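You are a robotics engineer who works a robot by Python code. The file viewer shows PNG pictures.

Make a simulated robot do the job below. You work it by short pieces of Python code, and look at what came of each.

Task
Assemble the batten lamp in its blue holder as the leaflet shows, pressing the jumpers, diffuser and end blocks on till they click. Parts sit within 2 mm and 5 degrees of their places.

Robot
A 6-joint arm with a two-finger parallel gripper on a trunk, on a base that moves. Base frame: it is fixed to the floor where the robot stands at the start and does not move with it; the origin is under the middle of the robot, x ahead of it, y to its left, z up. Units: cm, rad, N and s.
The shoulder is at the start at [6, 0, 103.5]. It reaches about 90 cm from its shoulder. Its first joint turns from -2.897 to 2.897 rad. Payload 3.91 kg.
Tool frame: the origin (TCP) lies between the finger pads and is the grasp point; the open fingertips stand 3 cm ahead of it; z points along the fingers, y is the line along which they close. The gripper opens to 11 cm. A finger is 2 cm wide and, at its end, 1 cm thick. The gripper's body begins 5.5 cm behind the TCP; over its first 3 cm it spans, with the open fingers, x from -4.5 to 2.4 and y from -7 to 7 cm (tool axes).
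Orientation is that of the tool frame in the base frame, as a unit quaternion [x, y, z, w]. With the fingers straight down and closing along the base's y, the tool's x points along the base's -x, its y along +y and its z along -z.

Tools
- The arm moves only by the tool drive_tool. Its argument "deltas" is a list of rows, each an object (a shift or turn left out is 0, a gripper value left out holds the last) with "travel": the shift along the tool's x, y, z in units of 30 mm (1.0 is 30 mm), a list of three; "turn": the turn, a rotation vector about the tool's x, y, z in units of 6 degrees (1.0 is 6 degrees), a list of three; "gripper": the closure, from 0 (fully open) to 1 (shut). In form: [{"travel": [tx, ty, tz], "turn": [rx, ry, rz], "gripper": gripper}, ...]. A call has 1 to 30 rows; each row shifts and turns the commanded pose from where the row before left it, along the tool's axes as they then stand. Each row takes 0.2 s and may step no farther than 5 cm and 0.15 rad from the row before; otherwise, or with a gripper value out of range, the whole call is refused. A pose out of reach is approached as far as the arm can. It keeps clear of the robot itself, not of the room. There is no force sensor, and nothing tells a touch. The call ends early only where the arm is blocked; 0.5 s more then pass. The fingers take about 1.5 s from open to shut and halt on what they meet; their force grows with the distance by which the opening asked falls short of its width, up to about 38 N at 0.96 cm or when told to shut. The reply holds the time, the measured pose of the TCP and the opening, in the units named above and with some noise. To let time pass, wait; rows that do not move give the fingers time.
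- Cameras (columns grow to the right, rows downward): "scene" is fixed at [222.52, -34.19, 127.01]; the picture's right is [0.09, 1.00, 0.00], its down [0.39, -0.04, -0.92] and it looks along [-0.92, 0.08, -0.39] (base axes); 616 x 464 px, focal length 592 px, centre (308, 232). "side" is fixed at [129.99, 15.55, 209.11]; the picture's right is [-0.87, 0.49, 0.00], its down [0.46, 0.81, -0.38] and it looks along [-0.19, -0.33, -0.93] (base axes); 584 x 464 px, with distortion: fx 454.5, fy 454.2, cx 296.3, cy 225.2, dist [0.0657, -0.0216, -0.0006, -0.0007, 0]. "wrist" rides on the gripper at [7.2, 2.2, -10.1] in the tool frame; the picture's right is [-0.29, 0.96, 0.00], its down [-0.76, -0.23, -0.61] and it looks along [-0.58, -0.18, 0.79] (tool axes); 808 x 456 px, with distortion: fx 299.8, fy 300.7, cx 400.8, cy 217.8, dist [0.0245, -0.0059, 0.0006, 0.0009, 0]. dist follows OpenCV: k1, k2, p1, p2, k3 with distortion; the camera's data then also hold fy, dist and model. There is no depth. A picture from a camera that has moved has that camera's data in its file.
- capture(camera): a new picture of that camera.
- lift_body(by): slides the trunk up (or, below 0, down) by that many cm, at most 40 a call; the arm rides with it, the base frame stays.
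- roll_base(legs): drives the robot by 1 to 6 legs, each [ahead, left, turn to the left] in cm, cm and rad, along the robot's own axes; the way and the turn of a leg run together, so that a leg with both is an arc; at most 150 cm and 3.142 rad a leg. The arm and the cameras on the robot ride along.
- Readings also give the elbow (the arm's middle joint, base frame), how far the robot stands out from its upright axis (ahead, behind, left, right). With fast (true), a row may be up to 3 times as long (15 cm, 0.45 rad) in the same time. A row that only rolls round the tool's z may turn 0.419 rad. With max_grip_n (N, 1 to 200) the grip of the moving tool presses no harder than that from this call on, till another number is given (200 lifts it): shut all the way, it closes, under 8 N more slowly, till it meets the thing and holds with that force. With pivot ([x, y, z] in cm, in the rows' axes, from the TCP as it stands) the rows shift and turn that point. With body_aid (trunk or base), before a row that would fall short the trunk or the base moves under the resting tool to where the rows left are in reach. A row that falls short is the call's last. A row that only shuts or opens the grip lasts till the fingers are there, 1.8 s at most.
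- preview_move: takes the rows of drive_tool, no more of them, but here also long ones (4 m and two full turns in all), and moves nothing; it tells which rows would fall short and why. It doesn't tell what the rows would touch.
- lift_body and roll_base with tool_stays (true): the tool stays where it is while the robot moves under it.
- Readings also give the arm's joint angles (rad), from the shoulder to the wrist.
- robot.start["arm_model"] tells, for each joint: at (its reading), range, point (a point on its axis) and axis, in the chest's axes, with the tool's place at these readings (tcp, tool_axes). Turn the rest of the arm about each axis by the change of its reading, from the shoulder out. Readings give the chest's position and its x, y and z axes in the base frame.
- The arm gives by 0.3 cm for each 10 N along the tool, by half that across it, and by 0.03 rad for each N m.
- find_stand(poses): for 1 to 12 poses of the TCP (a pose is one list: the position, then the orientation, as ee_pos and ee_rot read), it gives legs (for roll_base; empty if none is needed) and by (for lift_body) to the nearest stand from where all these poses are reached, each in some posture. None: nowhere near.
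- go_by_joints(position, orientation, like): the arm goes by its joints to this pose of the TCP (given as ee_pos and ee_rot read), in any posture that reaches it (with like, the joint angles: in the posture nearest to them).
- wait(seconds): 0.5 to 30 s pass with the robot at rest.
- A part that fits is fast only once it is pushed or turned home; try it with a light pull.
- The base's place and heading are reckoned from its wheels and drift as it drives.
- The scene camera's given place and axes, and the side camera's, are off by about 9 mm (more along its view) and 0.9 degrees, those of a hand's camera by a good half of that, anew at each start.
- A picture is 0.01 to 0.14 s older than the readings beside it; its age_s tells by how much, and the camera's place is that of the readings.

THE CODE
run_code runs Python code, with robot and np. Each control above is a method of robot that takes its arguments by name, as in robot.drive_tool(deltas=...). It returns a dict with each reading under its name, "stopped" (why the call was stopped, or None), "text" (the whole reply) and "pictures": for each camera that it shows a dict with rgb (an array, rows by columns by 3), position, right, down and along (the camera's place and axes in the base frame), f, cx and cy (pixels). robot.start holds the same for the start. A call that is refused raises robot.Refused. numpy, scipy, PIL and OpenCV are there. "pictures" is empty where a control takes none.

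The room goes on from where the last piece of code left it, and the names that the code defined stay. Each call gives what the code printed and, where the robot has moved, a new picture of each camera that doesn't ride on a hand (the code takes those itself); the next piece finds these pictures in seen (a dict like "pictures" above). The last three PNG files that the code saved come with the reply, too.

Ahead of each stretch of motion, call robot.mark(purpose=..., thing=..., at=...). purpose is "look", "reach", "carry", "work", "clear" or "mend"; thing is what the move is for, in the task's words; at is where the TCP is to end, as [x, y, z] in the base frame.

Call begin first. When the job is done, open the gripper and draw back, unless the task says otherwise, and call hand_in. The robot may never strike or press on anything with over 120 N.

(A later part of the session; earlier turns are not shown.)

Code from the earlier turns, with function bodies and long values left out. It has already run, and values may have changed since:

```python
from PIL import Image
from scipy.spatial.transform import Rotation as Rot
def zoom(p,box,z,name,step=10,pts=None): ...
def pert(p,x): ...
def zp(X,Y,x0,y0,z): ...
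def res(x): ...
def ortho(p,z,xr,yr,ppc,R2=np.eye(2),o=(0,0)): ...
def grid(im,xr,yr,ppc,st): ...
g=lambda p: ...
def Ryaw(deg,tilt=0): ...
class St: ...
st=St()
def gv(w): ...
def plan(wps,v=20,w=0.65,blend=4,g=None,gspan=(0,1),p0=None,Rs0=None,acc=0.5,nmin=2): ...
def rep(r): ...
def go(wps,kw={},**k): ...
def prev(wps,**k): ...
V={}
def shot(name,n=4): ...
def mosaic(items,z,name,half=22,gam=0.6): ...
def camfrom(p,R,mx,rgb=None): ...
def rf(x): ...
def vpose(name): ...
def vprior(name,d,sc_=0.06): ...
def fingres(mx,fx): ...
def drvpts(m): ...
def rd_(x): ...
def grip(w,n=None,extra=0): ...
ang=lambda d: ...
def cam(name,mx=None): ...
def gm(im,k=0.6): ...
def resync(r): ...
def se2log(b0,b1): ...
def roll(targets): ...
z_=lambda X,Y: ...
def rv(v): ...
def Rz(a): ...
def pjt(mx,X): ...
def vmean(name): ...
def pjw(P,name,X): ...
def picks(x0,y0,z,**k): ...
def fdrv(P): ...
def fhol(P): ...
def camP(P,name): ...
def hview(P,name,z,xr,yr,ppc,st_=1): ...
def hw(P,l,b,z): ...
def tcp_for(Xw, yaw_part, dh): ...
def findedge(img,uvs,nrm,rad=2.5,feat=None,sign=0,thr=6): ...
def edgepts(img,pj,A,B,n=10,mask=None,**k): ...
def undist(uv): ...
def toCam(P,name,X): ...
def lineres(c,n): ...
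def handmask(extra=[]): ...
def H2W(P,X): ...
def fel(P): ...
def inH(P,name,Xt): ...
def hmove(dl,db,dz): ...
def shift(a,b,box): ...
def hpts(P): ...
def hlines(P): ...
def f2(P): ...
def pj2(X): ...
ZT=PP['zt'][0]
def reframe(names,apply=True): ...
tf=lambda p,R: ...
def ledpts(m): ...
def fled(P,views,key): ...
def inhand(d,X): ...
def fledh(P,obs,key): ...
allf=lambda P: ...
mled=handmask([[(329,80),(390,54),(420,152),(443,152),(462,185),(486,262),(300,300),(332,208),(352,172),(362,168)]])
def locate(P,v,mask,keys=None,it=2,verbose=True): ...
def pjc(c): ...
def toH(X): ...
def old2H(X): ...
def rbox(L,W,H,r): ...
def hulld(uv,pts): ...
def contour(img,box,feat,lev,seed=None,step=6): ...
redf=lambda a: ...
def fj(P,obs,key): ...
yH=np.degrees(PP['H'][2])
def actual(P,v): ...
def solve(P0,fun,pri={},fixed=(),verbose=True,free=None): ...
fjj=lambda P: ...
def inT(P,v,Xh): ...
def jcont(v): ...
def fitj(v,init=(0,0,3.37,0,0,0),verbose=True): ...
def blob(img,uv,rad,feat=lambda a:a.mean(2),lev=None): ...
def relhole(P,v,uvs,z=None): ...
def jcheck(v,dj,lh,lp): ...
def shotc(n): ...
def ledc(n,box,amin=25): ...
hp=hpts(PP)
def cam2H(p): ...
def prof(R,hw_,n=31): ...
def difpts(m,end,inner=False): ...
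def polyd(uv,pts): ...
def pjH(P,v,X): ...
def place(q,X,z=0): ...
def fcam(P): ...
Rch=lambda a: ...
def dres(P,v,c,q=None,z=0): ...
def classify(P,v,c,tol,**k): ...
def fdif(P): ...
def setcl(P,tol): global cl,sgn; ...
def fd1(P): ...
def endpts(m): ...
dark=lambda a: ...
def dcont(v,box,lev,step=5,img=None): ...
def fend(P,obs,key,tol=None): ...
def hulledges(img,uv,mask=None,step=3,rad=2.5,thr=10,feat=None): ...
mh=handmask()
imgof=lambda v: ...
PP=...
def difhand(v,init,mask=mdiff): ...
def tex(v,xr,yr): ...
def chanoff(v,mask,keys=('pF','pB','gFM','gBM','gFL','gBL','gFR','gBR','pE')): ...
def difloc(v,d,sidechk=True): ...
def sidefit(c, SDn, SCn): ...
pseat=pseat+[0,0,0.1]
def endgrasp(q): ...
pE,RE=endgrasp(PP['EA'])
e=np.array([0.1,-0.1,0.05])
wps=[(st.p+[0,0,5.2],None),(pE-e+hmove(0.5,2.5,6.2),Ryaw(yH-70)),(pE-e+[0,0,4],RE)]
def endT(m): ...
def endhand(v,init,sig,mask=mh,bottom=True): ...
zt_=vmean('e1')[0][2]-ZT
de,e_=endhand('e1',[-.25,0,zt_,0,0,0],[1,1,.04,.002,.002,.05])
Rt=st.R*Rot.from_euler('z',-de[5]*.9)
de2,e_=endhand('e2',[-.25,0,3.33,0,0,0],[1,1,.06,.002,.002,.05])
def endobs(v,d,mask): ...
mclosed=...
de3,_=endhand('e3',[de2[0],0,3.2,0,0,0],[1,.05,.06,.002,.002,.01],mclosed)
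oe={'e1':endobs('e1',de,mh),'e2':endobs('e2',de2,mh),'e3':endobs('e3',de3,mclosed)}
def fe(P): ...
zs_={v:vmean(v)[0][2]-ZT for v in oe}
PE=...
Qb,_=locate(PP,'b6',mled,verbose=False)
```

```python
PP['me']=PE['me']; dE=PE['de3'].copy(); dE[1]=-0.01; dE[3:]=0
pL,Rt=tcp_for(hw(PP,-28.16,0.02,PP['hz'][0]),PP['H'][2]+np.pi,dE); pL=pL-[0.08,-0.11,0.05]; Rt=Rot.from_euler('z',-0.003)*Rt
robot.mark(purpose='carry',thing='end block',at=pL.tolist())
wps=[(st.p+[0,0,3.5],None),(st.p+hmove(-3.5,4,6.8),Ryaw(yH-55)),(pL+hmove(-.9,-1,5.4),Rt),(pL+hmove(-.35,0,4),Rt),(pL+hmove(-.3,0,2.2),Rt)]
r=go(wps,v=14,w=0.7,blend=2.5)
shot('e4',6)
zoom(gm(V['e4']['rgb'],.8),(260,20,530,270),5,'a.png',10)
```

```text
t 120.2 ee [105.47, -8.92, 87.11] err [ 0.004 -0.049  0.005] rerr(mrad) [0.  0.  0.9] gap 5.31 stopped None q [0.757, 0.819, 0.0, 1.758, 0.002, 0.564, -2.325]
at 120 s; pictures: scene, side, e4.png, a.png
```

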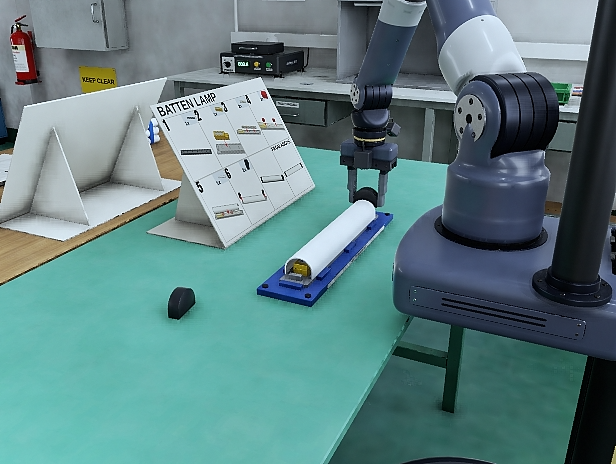

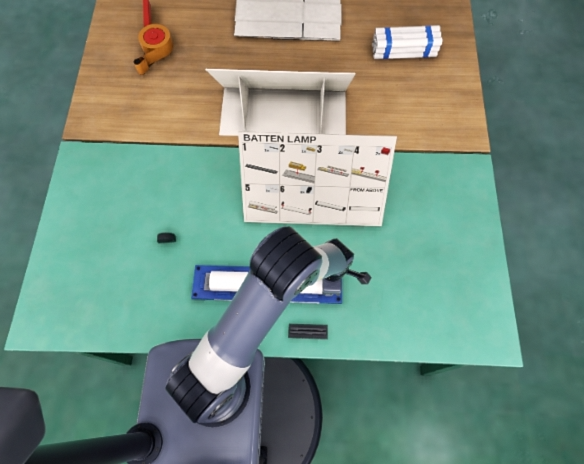

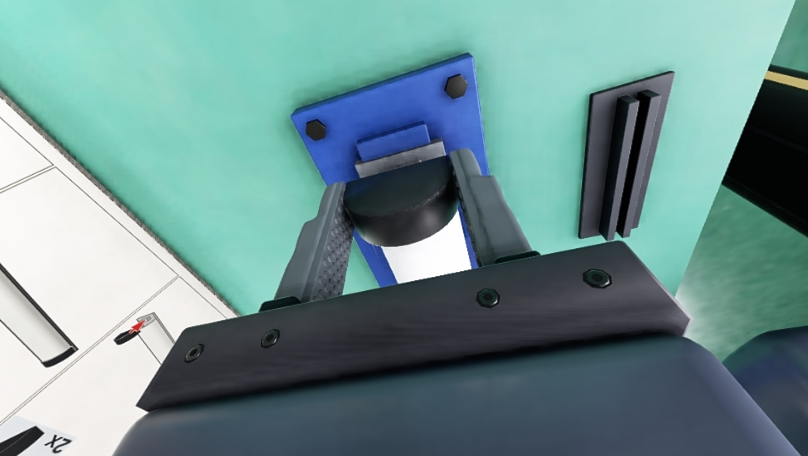

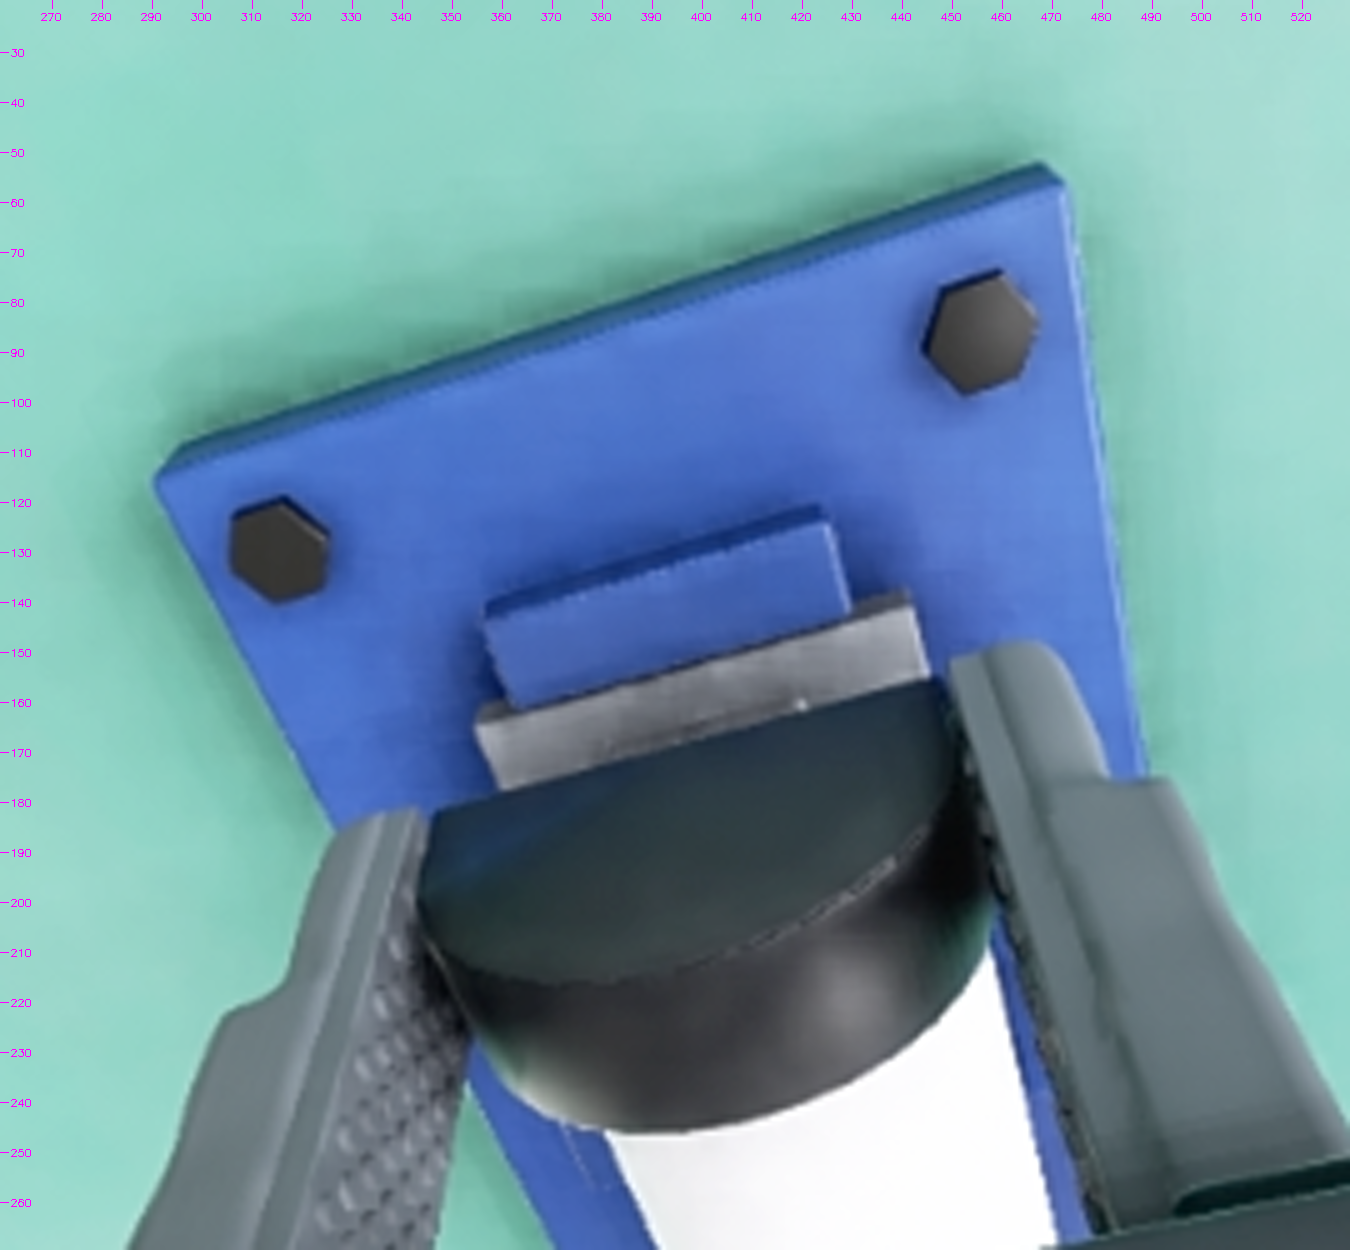

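```python
import inspect
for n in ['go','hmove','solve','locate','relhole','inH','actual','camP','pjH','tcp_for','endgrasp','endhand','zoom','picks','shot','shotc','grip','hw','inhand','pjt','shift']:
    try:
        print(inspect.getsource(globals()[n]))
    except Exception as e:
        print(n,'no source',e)
print(st.p,st.R.as_quat(),st.g,pL)
print(hp)
print([k for k in PP.keys()])
```

```text
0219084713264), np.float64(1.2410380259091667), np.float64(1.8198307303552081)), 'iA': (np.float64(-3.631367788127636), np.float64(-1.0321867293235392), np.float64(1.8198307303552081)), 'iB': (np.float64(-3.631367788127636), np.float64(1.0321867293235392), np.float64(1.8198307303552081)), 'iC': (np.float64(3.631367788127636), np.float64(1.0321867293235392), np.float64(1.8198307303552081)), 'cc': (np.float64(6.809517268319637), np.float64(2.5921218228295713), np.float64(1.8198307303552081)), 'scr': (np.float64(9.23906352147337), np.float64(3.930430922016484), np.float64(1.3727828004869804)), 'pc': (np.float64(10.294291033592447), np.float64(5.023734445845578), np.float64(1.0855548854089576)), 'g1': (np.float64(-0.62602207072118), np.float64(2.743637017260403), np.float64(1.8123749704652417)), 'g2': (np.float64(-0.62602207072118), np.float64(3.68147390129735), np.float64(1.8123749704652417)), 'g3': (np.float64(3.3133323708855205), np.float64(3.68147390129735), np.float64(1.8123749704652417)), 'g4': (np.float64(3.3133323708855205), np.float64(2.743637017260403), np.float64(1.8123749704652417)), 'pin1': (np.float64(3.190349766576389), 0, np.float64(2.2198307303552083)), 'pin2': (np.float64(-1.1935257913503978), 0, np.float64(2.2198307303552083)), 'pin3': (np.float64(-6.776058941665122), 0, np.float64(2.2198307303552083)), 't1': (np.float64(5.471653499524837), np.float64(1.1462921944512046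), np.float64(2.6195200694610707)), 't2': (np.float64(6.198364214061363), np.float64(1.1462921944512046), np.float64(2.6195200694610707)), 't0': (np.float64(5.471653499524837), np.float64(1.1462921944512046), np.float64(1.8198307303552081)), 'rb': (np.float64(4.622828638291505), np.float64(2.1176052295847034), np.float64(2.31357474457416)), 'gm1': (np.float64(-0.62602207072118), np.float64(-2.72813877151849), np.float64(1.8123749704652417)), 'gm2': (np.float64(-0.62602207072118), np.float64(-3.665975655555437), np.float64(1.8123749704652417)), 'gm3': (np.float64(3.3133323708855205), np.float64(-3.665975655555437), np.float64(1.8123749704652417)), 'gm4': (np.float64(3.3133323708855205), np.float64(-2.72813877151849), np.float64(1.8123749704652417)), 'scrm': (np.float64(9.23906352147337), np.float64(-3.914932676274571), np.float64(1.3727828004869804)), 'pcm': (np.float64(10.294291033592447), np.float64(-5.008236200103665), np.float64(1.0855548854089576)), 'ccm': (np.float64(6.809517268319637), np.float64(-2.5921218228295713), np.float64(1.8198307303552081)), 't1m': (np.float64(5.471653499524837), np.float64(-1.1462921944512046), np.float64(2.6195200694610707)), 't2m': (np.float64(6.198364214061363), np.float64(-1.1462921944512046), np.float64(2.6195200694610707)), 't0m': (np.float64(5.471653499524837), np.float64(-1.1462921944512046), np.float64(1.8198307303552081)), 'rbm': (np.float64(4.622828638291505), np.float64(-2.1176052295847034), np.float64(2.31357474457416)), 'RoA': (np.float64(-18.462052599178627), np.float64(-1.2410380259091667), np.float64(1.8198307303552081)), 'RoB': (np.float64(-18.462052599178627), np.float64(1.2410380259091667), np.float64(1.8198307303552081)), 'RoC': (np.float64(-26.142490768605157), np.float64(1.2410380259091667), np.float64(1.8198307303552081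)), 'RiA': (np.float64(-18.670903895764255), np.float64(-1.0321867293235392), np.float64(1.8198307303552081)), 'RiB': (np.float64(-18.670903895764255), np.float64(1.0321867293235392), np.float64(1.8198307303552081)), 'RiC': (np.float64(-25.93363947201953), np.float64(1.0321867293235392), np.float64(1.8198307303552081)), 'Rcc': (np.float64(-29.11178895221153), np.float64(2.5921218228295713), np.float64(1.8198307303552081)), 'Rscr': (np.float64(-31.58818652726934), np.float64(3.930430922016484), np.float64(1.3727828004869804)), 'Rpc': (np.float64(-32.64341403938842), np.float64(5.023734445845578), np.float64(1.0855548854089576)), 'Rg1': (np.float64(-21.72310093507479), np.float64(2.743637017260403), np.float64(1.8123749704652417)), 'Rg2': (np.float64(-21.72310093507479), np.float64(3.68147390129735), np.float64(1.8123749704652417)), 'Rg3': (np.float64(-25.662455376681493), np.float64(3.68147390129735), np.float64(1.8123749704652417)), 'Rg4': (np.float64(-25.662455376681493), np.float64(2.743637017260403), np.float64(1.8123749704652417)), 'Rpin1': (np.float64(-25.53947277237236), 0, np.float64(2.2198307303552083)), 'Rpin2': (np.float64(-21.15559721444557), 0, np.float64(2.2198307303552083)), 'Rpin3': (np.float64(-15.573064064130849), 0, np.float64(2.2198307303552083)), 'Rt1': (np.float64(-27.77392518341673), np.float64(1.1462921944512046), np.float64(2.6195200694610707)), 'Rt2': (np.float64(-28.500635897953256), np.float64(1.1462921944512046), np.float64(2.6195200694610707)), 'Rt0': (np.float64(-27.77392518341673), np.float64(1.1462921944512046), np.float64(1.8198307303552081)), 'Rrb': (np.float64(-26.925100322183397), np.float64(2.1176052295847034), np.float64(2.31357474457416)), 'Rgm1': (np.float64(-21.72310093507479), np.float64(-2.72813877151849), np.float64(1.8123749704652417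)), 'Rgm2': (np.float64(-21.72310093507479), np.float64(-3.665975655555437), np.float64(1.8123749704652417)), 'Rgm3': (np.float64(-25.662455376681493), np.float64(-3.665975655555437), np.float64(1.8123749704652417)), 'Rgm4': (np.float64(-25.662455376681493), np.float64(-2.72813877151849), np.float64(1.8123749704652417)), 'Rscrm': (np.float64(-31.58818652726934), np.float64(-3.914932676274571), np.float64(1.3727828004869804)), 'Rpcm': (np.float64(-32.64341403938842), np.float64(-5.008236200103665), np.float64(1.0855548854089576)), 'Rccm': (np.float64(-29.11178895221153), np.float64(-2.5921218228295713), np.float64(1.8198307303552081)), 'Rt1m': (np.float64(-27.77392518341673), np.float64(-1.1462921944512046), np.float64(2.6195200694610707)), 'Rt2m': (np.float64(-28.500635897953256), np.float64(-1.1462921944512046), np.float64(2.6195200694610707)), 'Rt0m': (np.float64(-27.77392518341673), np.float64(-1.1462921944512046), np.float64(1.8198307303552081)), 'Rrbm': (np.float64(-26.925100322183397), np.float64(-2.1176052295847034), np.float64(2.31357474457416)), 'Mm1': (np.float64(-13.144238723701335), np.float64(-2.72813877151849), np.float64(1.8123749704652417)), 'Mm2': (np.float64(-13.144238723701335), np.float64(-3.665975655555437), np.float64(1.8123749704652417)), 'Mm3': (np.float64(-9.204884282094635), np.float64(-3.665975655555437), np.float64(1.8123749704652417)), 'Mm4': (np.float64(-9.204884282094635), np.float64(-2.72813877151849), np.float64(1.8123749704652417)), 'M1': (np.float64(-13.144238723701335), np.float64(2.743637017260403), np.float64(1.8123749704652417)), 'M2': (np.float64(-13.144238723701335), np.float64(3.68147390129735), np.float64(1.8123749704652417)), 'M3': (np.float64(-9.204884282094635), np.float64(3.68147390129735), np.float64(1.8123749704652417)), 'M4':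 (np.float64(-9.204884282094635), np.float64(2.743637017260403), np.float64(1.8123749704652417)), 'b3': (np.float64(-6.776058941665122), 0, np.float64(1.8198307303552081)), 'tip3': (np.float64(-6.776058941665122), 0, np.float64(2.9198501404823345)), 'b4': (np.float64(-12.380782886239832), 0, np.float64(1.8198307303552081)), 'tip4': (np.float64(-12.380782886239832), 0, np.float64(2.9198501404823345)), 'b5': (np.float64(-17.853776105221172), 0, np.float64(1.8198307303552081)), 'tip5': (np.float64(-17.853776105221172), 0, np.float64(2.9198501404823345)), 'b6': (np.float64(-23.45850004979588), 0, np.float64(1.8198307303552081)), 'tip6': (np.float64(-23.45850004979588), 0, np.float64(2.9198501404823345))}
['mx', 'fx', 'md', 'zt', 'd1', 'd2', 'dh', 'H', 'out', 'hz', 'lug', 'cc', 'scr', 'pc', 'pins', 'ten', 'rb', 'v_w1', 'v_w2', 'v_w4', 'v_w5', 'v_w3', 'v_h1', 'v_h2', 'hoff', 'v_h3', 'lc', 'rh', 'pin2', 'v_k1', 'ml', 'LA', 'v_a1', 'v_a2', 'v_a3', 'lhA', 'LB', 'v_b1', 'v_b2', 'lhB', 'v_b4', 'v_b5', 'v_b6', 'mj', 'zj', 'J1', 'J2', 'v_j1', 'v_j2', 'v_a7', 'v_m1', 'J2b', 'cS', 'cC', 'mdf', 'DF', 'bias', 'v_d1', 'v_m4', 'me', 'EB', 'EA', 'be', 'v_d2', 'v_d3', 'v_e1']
at 120 s; pictures: none, as the robot has not moved
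```

```python
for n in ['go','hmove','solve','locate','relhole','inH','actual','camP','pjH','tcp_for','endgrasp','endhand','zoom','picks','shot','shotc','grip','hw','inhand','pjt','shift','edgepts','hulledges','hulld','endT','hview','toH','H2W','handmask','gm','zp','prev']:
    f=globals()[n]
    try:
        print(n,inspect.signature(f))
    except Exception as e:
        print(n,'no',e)
print(st.p,st.R.as_quat(),st.g,pL)
print(PP['me'],PP['H'],PP['EB'],PP['be'],dE)
print(V['e4'].keys())
```

```text
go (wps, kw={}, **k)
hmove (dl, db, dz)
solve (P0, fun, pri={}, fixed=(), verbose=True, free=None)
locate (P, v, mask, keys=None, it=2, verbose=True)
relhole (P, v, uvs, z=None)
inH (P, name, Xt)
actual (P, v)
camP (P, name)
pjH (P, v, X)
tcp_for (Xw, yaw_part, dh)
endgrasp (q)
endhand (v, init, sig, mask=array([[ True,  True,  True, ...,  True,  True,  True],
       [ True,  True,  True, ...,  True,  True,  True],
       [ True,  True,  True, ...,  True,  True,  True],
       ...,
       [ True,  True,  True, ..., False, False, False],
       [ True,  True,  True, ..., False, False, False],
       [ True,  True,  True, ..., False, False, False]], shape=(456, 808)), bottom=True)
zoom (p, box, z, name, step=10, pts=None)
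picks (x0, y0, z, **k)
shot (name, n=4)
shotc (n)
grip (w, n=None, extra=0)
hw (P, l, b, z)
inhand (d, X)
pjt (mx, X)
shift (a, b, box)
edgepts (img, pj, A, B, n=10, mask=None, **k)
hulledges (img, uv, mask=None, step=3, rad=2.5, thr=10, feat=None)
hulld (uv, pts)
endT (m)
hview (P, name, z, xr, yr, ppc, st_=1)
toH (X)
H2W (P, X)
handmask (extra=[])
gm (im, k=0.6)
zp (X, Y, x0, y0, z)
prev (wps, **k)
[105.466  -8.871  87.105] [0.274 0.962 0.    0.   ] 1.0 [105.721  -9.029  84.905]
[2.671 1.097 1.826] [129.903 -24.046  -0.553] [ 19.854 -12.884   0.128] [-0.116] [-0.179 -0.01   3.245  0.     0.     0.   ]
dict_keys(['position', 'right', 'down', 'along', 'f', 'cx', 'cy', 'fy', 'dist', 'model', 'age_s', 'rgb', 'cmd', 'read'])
at 120 s; pictures: none, as the robot has not moved
```

```python
from PIL import Image
Image.fromarray(V['e4']['rgb']).resize((1616,912),Image.LANCZOS).save('a.png')
zoom(V['e4'],(260,20,500,200),5,'b.png')
print(V['e4']['cmd'],V['e4']['read'])
print(hw(PP,-28.15,0.02,1.82),toH(pL),toH(st.p))
```

```text
(array([105.466,  -8.871,  87.105]), Rotation.from_matrix(array([[-0.849,  0.528,  0.   ],
                            [ 0.528,  0.849,  0.   ],
                            [ 0.   ,  0.   , -1.   ]]))) {'stopped': None, 'text': "t: 120.2\nee_pos: [105.47, -8.92, 87.11]\nee_rot: [0.274, 0.962, 0.0, 0.0]\nfinger_gap: 5.31\njoint angles: [0.757, 0.819, 0.0, 1.758, 0.002, 0.564, -2.325]\nelbow: [120.29, -4.97, 137.69]\njoints allow a turn about the tool's z of: [5.236, -0.698]\ntrunk travel left (down, up): [-54.6, 4.4]\nrobot x, y, heading: [146.89, 6.58, -2.117]\nstands out: [41.1, 29.6, 29.6, 37.4]\nchest position: [147.12, 6.55, 110.48]\nchest axes: [[-0.5217, -0.8531, -0.0006], [0.8531, -0.5217, 0.0003], [-0.0006, -0.0003, 1.0]]", 't': 120.2, 'ee_pos':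 [105.47, -8.92, 87.11], 'ee_rot': [0.274, 0.962, 0.0, 0.0], 'finger_gap': 5.31, 'joint angles': [0.757, 0.819, 0.0, 1.758, 0.002, 0.564, -2.325], 'elbow': [120.29, -4.97, 137.69], "joints allow a turn about the tool's z of": [5.236, -0.698], 'trunk travel left (down, up)': [-54.6, 4.4], 'robot x, y, heading': [146.89, 6.58, -2.117], 'stands out': [41.1, 29.6, 29.6, 37.4], 'chest position': [147.12, 6.55, 110.48], 'chest axes': [[-0.5217, -0.8531, -0.0006], [0.8531, -0.5217, 0.0003], [-0.0006, -0.0003, 1.0]]}
[105.957  -9.247  81.71 ] [[-28.465   0.082   5.015]] [[-28.765   0.082   7.215]]
at 120 s; pictures: a.png, b.png
```

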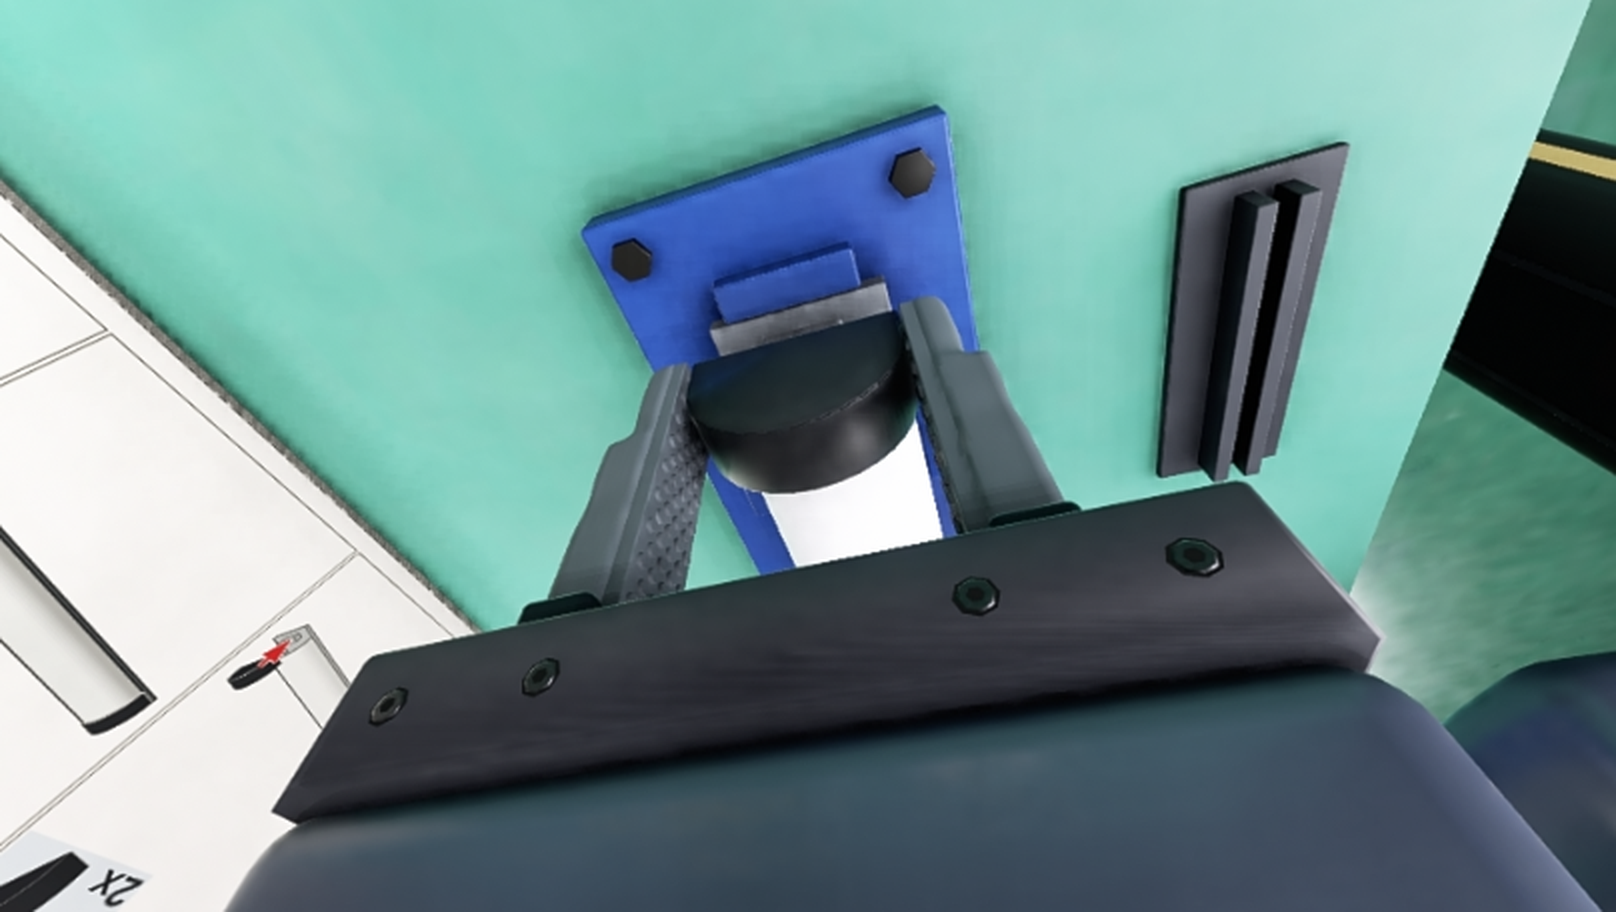

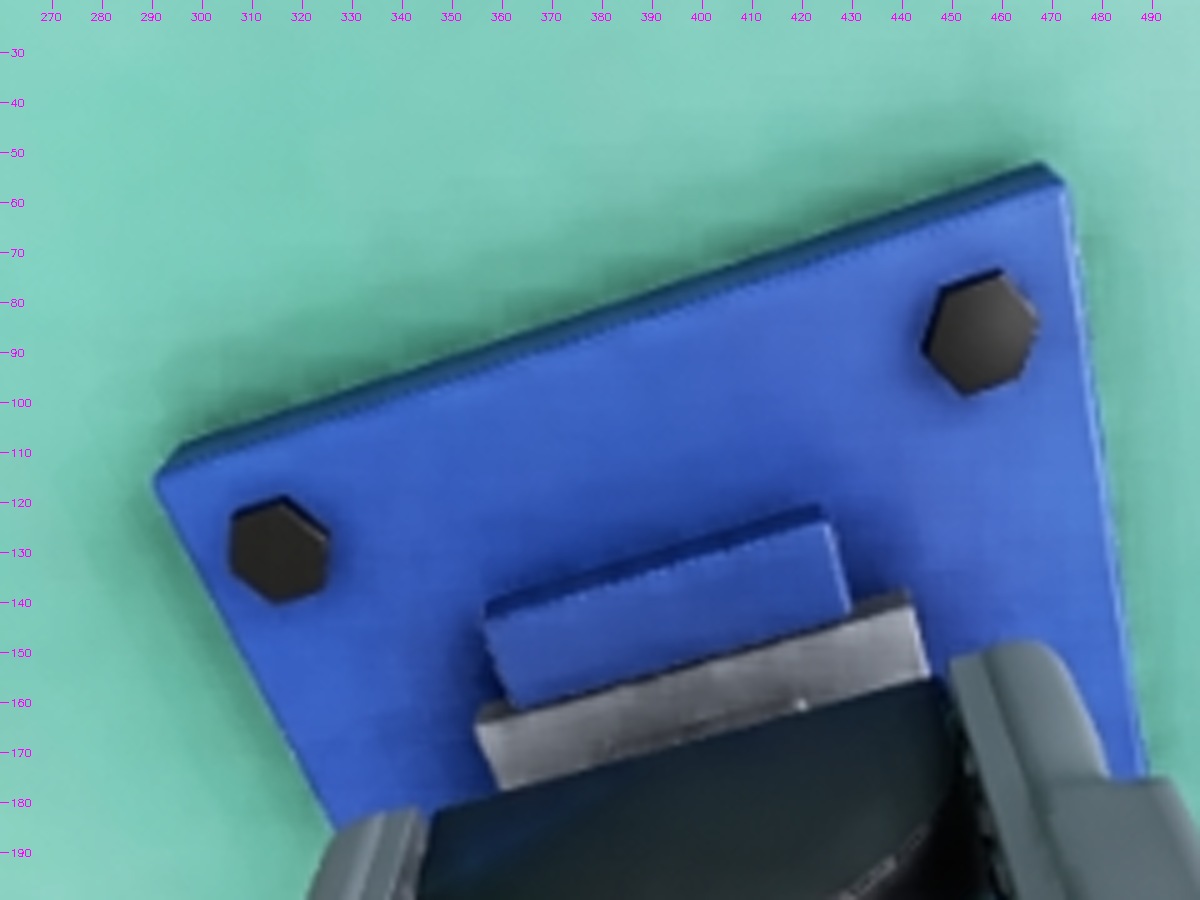

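```python
from scipy.optimize import least_squares
import copy
def zpix(X,Y,x0,y0,z): return np.array([x0+(X+0.5)/z-0.5,y0+(Y+0.5)/z-0.5])
print(zp(279,554,260,20,5),zpix(279,554,260,20,5))
PP['v_e4']=np.zeros(6)
names=['Rscrm','Rscr','Rpcm','Rpc','Rccm','Rcc']
X=np.array([hp[k] for k in names],float)
print(pjH(PP,'e4',X))
obs=np.array([zp(a,b,260,20,5) for a,b in [(279,554),(982,335),(153,484),(1066,186),(474,722),(912,603)]])
print(obs)
print(PP['v_e1'],PP['v_d3'],PP['v_m4'])
print(inH(PP,'e4',np.array([[0,0,0.]])), actual(PP,'e4'))
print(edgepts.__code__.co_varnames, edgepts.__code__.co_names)
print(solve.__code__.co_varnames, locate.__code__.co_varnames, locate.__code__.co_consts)
print(endT(PP['me']).shape, endT(PP['me']).min(0), endT(PP['me']).max(0))
```

```text
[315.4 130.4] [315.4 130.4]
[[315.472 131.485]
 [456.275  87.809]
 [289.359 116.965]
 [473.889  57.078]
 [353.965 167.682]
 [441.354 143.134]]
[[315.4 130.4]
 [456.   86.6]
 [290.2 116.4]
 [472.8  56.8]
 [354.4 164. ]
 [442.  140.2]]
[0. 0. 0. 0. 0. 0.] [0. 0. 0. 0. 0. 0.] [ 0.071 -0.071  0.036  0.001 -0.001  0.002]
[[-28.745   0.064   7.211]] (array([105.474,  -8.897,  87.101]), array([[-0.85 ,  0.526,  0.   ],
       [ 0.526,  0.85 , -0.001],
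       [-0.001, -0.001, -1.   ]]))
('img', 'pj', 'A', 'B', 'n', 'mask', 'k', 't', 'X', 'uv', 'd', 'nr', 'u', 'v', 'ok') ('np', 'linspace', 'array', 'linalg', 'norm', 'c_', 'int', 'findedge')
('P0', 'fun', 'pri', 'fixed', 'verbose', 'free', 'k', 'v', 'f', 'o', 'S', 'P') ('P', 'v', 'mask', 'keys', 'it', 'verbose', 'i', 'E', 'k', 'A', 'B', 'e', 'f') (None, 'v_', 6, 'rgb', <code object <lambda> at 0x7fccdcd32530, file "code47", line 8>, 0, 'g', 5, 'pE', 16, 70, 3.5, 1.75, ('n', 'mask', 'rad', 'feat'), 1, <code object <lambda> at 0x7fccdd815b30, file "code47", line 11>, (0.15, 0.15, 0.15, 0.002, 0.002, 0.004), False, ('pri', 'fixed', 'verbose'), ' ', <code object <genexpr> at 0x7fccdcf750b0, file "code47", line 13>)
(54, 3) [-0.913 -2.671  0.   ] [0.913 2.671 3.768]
at 120 s; pictures: none, as the robot has not moved
```

```python
def fitview(v,pts,edges,sig=(0.15,0.15,0.15,0.002,0.002,0.004),verbose=True):
    # pts: list of (XH, uv); edges: list of (A,B,uvs)
    sig=np.array(sig)
    def res(x,show=False):
        PP['v_'+v]=x
        r=[]
        for X,uv in pts:
            e=(pjH(PP,v,np.array([X],float))[0]-uv); r+=list(e/0.6)
            if show: print('pt',np.round(X,2),e.round(2))
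        for A,B,uvs in edges:
            t=np.linspace(0,1,60)[:,None]
            c=pjH(PP,v,np.array(A)*(1-t)+np.array(B)*t)
            ee=[]
            for u in uvs:
                i=min(np.argmin(((c-u)**2).sum(1)),58)
                d=c[i+1]-c[i]; d/=np.linalg.norm(d)
                ee.append((u-c[i])@np.array([-d[1],d[0]]))
            r+=list(np.array(ee)/0.5/np.sqrt(max(len(ee)/3,1)))
            if show: print('edge',np.round(A,2),np.round(B,2),np.mean(ee).round(2),np.std(ee).round(2))
        return np.r_[r,x/sig]
    s=least_squares(res,np.zeros(6),x_scale=sig)
    res(s.x,verbose); PP['v_'+v]=s.x
    if verbose: print('v',s.x)
    return s.x
fitview('e4',[(X[i],obs[i]) for i in range(4)],[])
def backH(v,uv,z):
    s=least_squares(lambda q:pjH(PP,v,np.array([[q[0],q[1],z]]))[0]-uv,toH(V[v]['cmd'][0])[0][:2])
    return s.x
for i in (4,5): print(backH('e4',obs[i],1.82))
for nm,(a,b),z in [('lug top out back',(485,619),1.82),('lug top out front',(829,521),1.82),('lug in back',(512,709),1.82),('lug in front',(850,610),1.82),('lug bottom back',(485,601),1.09),('lug bottom front',(818,506),1.09),('ch bottom back',(480,706),1.09),('ch bottom front',(903,591),1.09),('ten',(802,704),1.82)]:
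    print(nm,backH('e4',zp(a,b,260,20,5),z))
T=PP['me'][2]
blk=np.array([[-T/2,0,0],[T/2,0,0],[0,0,0],[0,2.67,0],[0,-2.67,0]])
print(inhand(dE,blk))
print(inH(PP,'e4',inhand(dE,blk)))
Xb=inhand(dE,endT(PP['me']))
uvb=pjt(PP['mx'],Xb)
zoom(V['e4'],(330,110,480,260),8,'b.png',10,np.r_[uvb,pjH(PP,'e4',np.array([hp[k] for k in ['Rcc','Rccm','Rt0','Rt0m','Rt1','Rt2','Rt1m','Rt2m']],float))])
```

```text
pt [-31.59  -3.91   1.37] [0.37 0.21]
pt [-31.59   3.93   1.37] [-0.32  0.44]
pt [-32.64  -5.01   1.09] [-0.39 -0.22]
pt [-32.64   5.02   1.09] [ 0.34 -0.34]
v [ 0.009  0.003  0.125  0.     0.    -0.001]
[-29.264  -2.508]
[-29.204   2.672]
lug top out back [-30.407  -1.913]
lug top out front [-30.367   2.011]
lug in back [-29.291  -2.026]
lug in front [-29.326   1.997]
lug bottom back [-30.333  -2.025]
lug bottom front [-30.287   1.922]
ch bottom back [-29.111  -2.58 ]
ch bottom front [-29.043   2.621]
ten [-28.372   1.203]
[[-1.092 -0.01   3.245]
 [ 0.734 -0.01   3.245]
 [-0.179 -0.01   3.245]
 [-0.179 -2.68   3.245]
 [-0.179  2.66   3.245]]
[[-27.644   0.058   4.092]
 [-29.47    0.062   4.091]
 [-28.557   0.06    4.091]
 [-28.562  -2.61    4.093]
 [-28.551   2.73    4.09 ]]
at 120 s; pictures: b.png
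```

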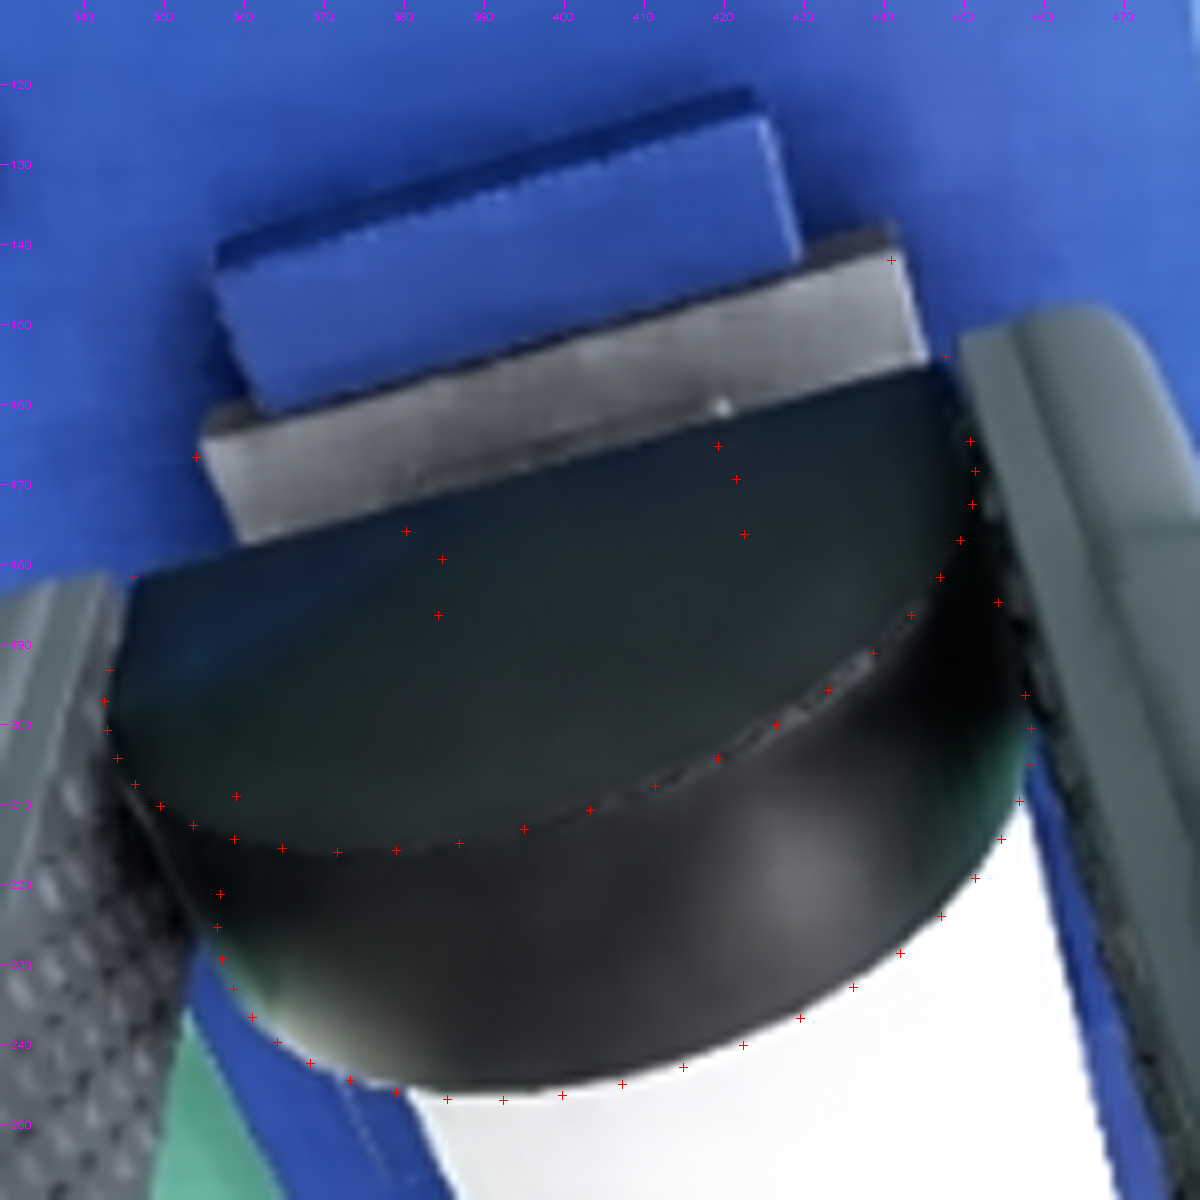

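```python
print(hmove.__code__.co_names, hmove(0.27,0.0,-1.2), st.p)
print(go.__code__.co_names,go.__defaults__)
```

```text
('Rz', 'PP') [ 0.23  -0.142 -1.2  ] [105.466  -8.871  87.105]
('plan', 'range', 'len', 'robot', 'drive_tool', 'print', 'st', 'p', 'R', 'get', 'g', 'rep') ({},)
at 120 s; pictures: none, as the robot has not moved
```

```python
p1=st.p+hmove(0.27,0.01,-1.22)
robot.mark(purpose='carry',thing='end block',at=[float(x) for x in p1])
go([(p1,None)],v=3.0)
shot('e5')
zoom(V['e5'],(260,20,500,260),4,'b.png')
```

```text
t 121.5 ee [105.59, -9.13, 85.9] err [-0.111 -0.125  0.015] rerr(mrad) [-0.5 -1.9  0.9] gap 5.31 stopped None q [0.752, 0.85, 0.0, 1.759, 0.002, 0.532, -2.321]
at 122 s; pictures: scene, side, e5.png, b.png
```

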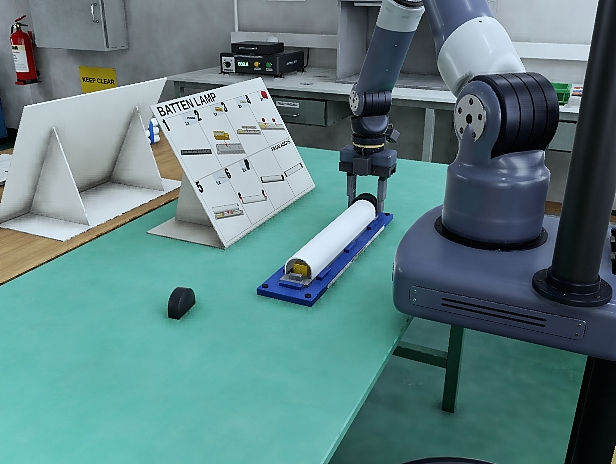

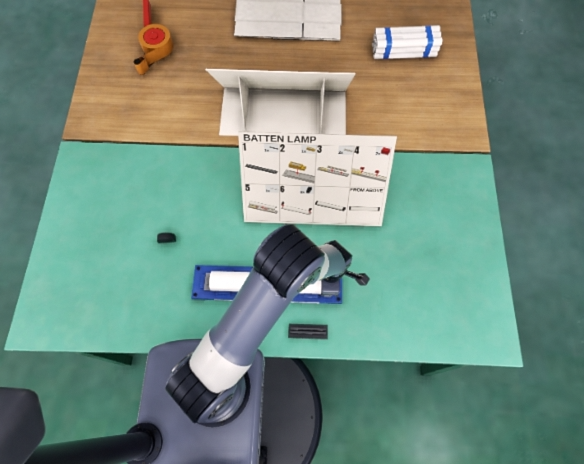

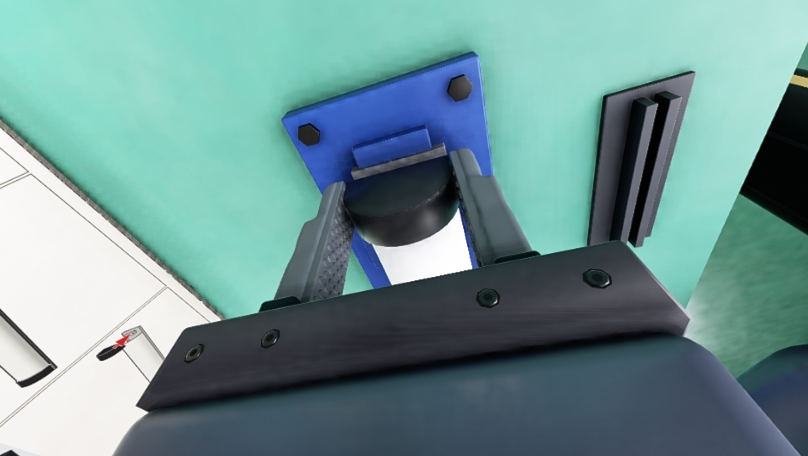

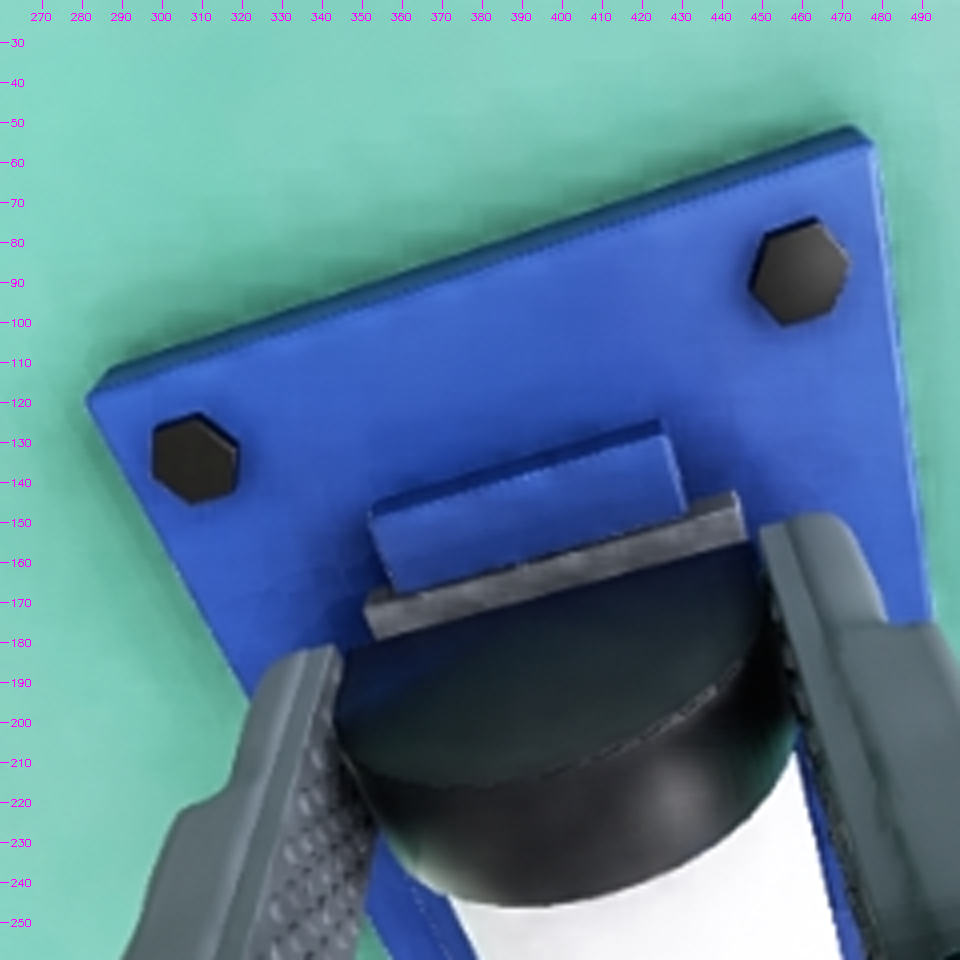

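```python
PP['v_e5']=np.zeros(6)
obs5=np.array([zp(a,b,260,20,4) for a,b in [(194,461),(800,273),(87,399),(874,146)]])
fitview('e5',[(X[i],obs5[i]) for i in range(4)],[])
print(inH(PP,'e5',inhand(dE,blk)))
zoom(V['e5'],(340,115,460,195),10,'b.png',10)
print(V['e5']['read']['ee_pos'],actual(PP,'e5')[0])
```

```text
pt [-31.59  -3.91   1.37] [0.69 0.02]
pt [-31.59   3.93   1.37] [-0.36  0.65]
pt [-32.64  -5.01   1.09] [-0.56  0.04]
pt [-32.64   5.02   1.09] [ 0.24 -0.6 ]
v [ 0.027 -0.008  0.112  0.     0.     0.001]
[[-27.388   0.039   2.863]
 [-29.213   0.04    2.861]
 [-28.3     0.039   2.862]
 [-28.301  -2.631   2.861]
 [-28.299   2.709   2.863]]
[105.59, -9.13, 85.9] [105.689  -9.048  85.997]
at 122 s; pictures: b.png
```

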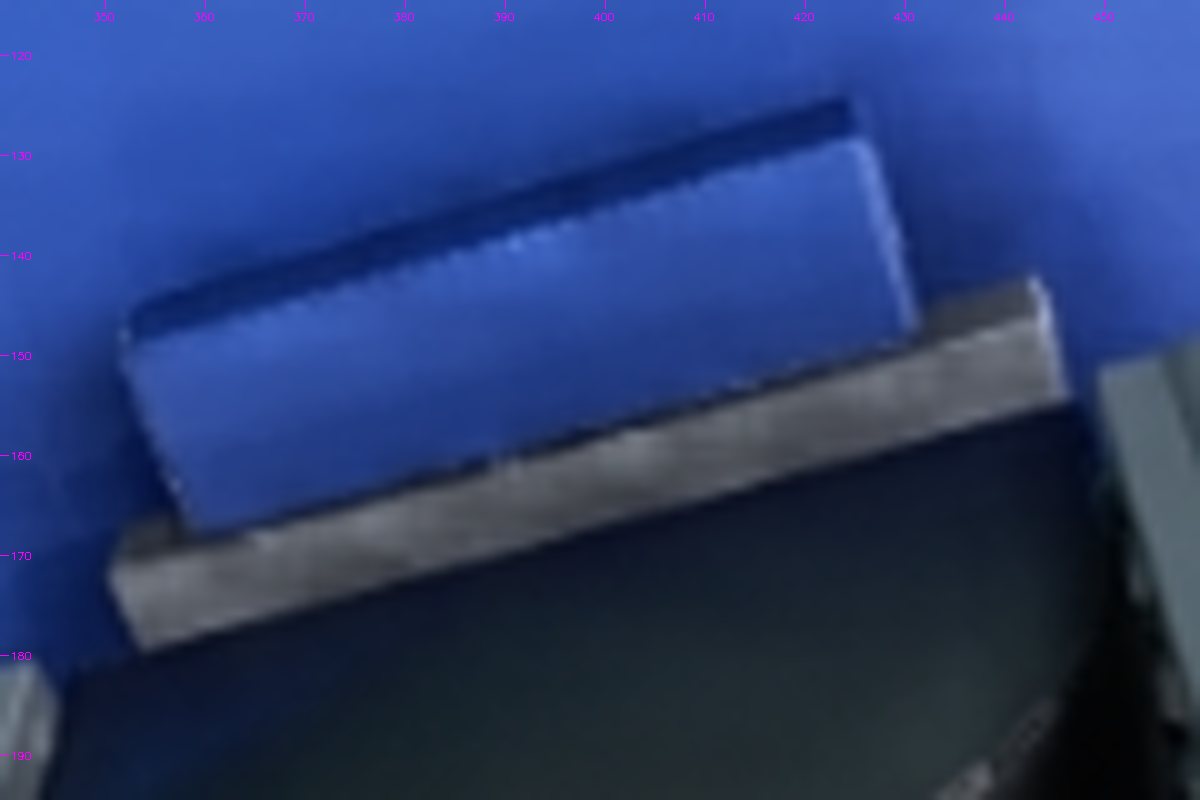

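```python
for nm,(a,b),z in [('ch back',(108,566),1.82),('ch front',(1048,311),1.82),('chb back',(122,530),1.09),('chb front',(1036,277),1.09),('side back',(141,652),1.82),('side front',(1069,398),1.82),('lug in back',(195,541),1.82),('lug in front',(919,338),1.82),('lug out back',(125,348),1.82),('lug out fr',(865,137),1.82),('lugb',(130,308),1.09),('lugf',(853,97),1.09)]:
    print(nm,backH('e5',zp(a,b,340,115,10),z))
for (a,b) in [(141,652),(1069,398)]: print('blk edge',backH('e5',zp(a,b,340,115,10),2.862))
# two-view triangulation of the channel corners
for (u4,u5) in [(obs[4],zp(108,566,340,115,10)),(obs[5],zp(1048,311,340,115,10))]:
    s=least_squares(lambda q:np.r_[pjH(PP,'e4',q[None])[0]-u4,pjH(PP,'e5',q[None])[0]-u5],np.array([-29.2,0,1.8])); print(s.x,s.fun)
```

```text
ch back [-29.225  -2.529]
ch front [-29.188   2.675]
chb back [-29.067  -2.604]
chb front [-29.047   2.675]
side back [-28.672  -2.561]
side front [-28.677   2.685]
lug in back [-29.23   -2.021]
lug in front [-29.237   2.004]
lug out back [-30.38   -1.957]
lug out fr [-30.357   1.986]
lugb [-30.297  -2.053]
lugf [-30.29    1.964]
blk edge [-29.209  -2.217]
blk edge [-29.213   2.652]
[-29.818  -2.13    3.053] [ 0.119  0.064 -0.11  -0.06 ]
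[-29.532   2.654   2.538] [-0.006  0.003  0.006 -0.003]
at 122 s; pictures: none, as the robot has not moved
```

```python
p2=st.p+hmove(0.04,0.025,-0.15)
zseatA=st.p[2]-1.04
p3=np.r_[p2[:2],zseatA-0.85]
robot.mark(purpose='work',thing='end block',at=[float(p3[0]),float(p3[1]),float(zseatA)])
go([(p2,None),(p3,None)],v=2.0,blend=0.1)
shotc('e6')
print(zseatA,V['e6']['read']['ee_pos'])
zoom(V['e6'],(260,20,500,260),4,'b.png')
```

```text
t 123.2 ee [105.77, -9.02, 84.92] err [ 0.022 -0.016  0.925] rerr(mrad) [-3.  -3.3  0.9] gap 5.31 stopped None q [0.752, 0.876, 0.0, 1.752, 0.007, 0.515, -2.325]
84.84466825460593 [105.77, -9.02, 84.92]
at 123 s; pictures: scene, side, e6.png, b.png
```

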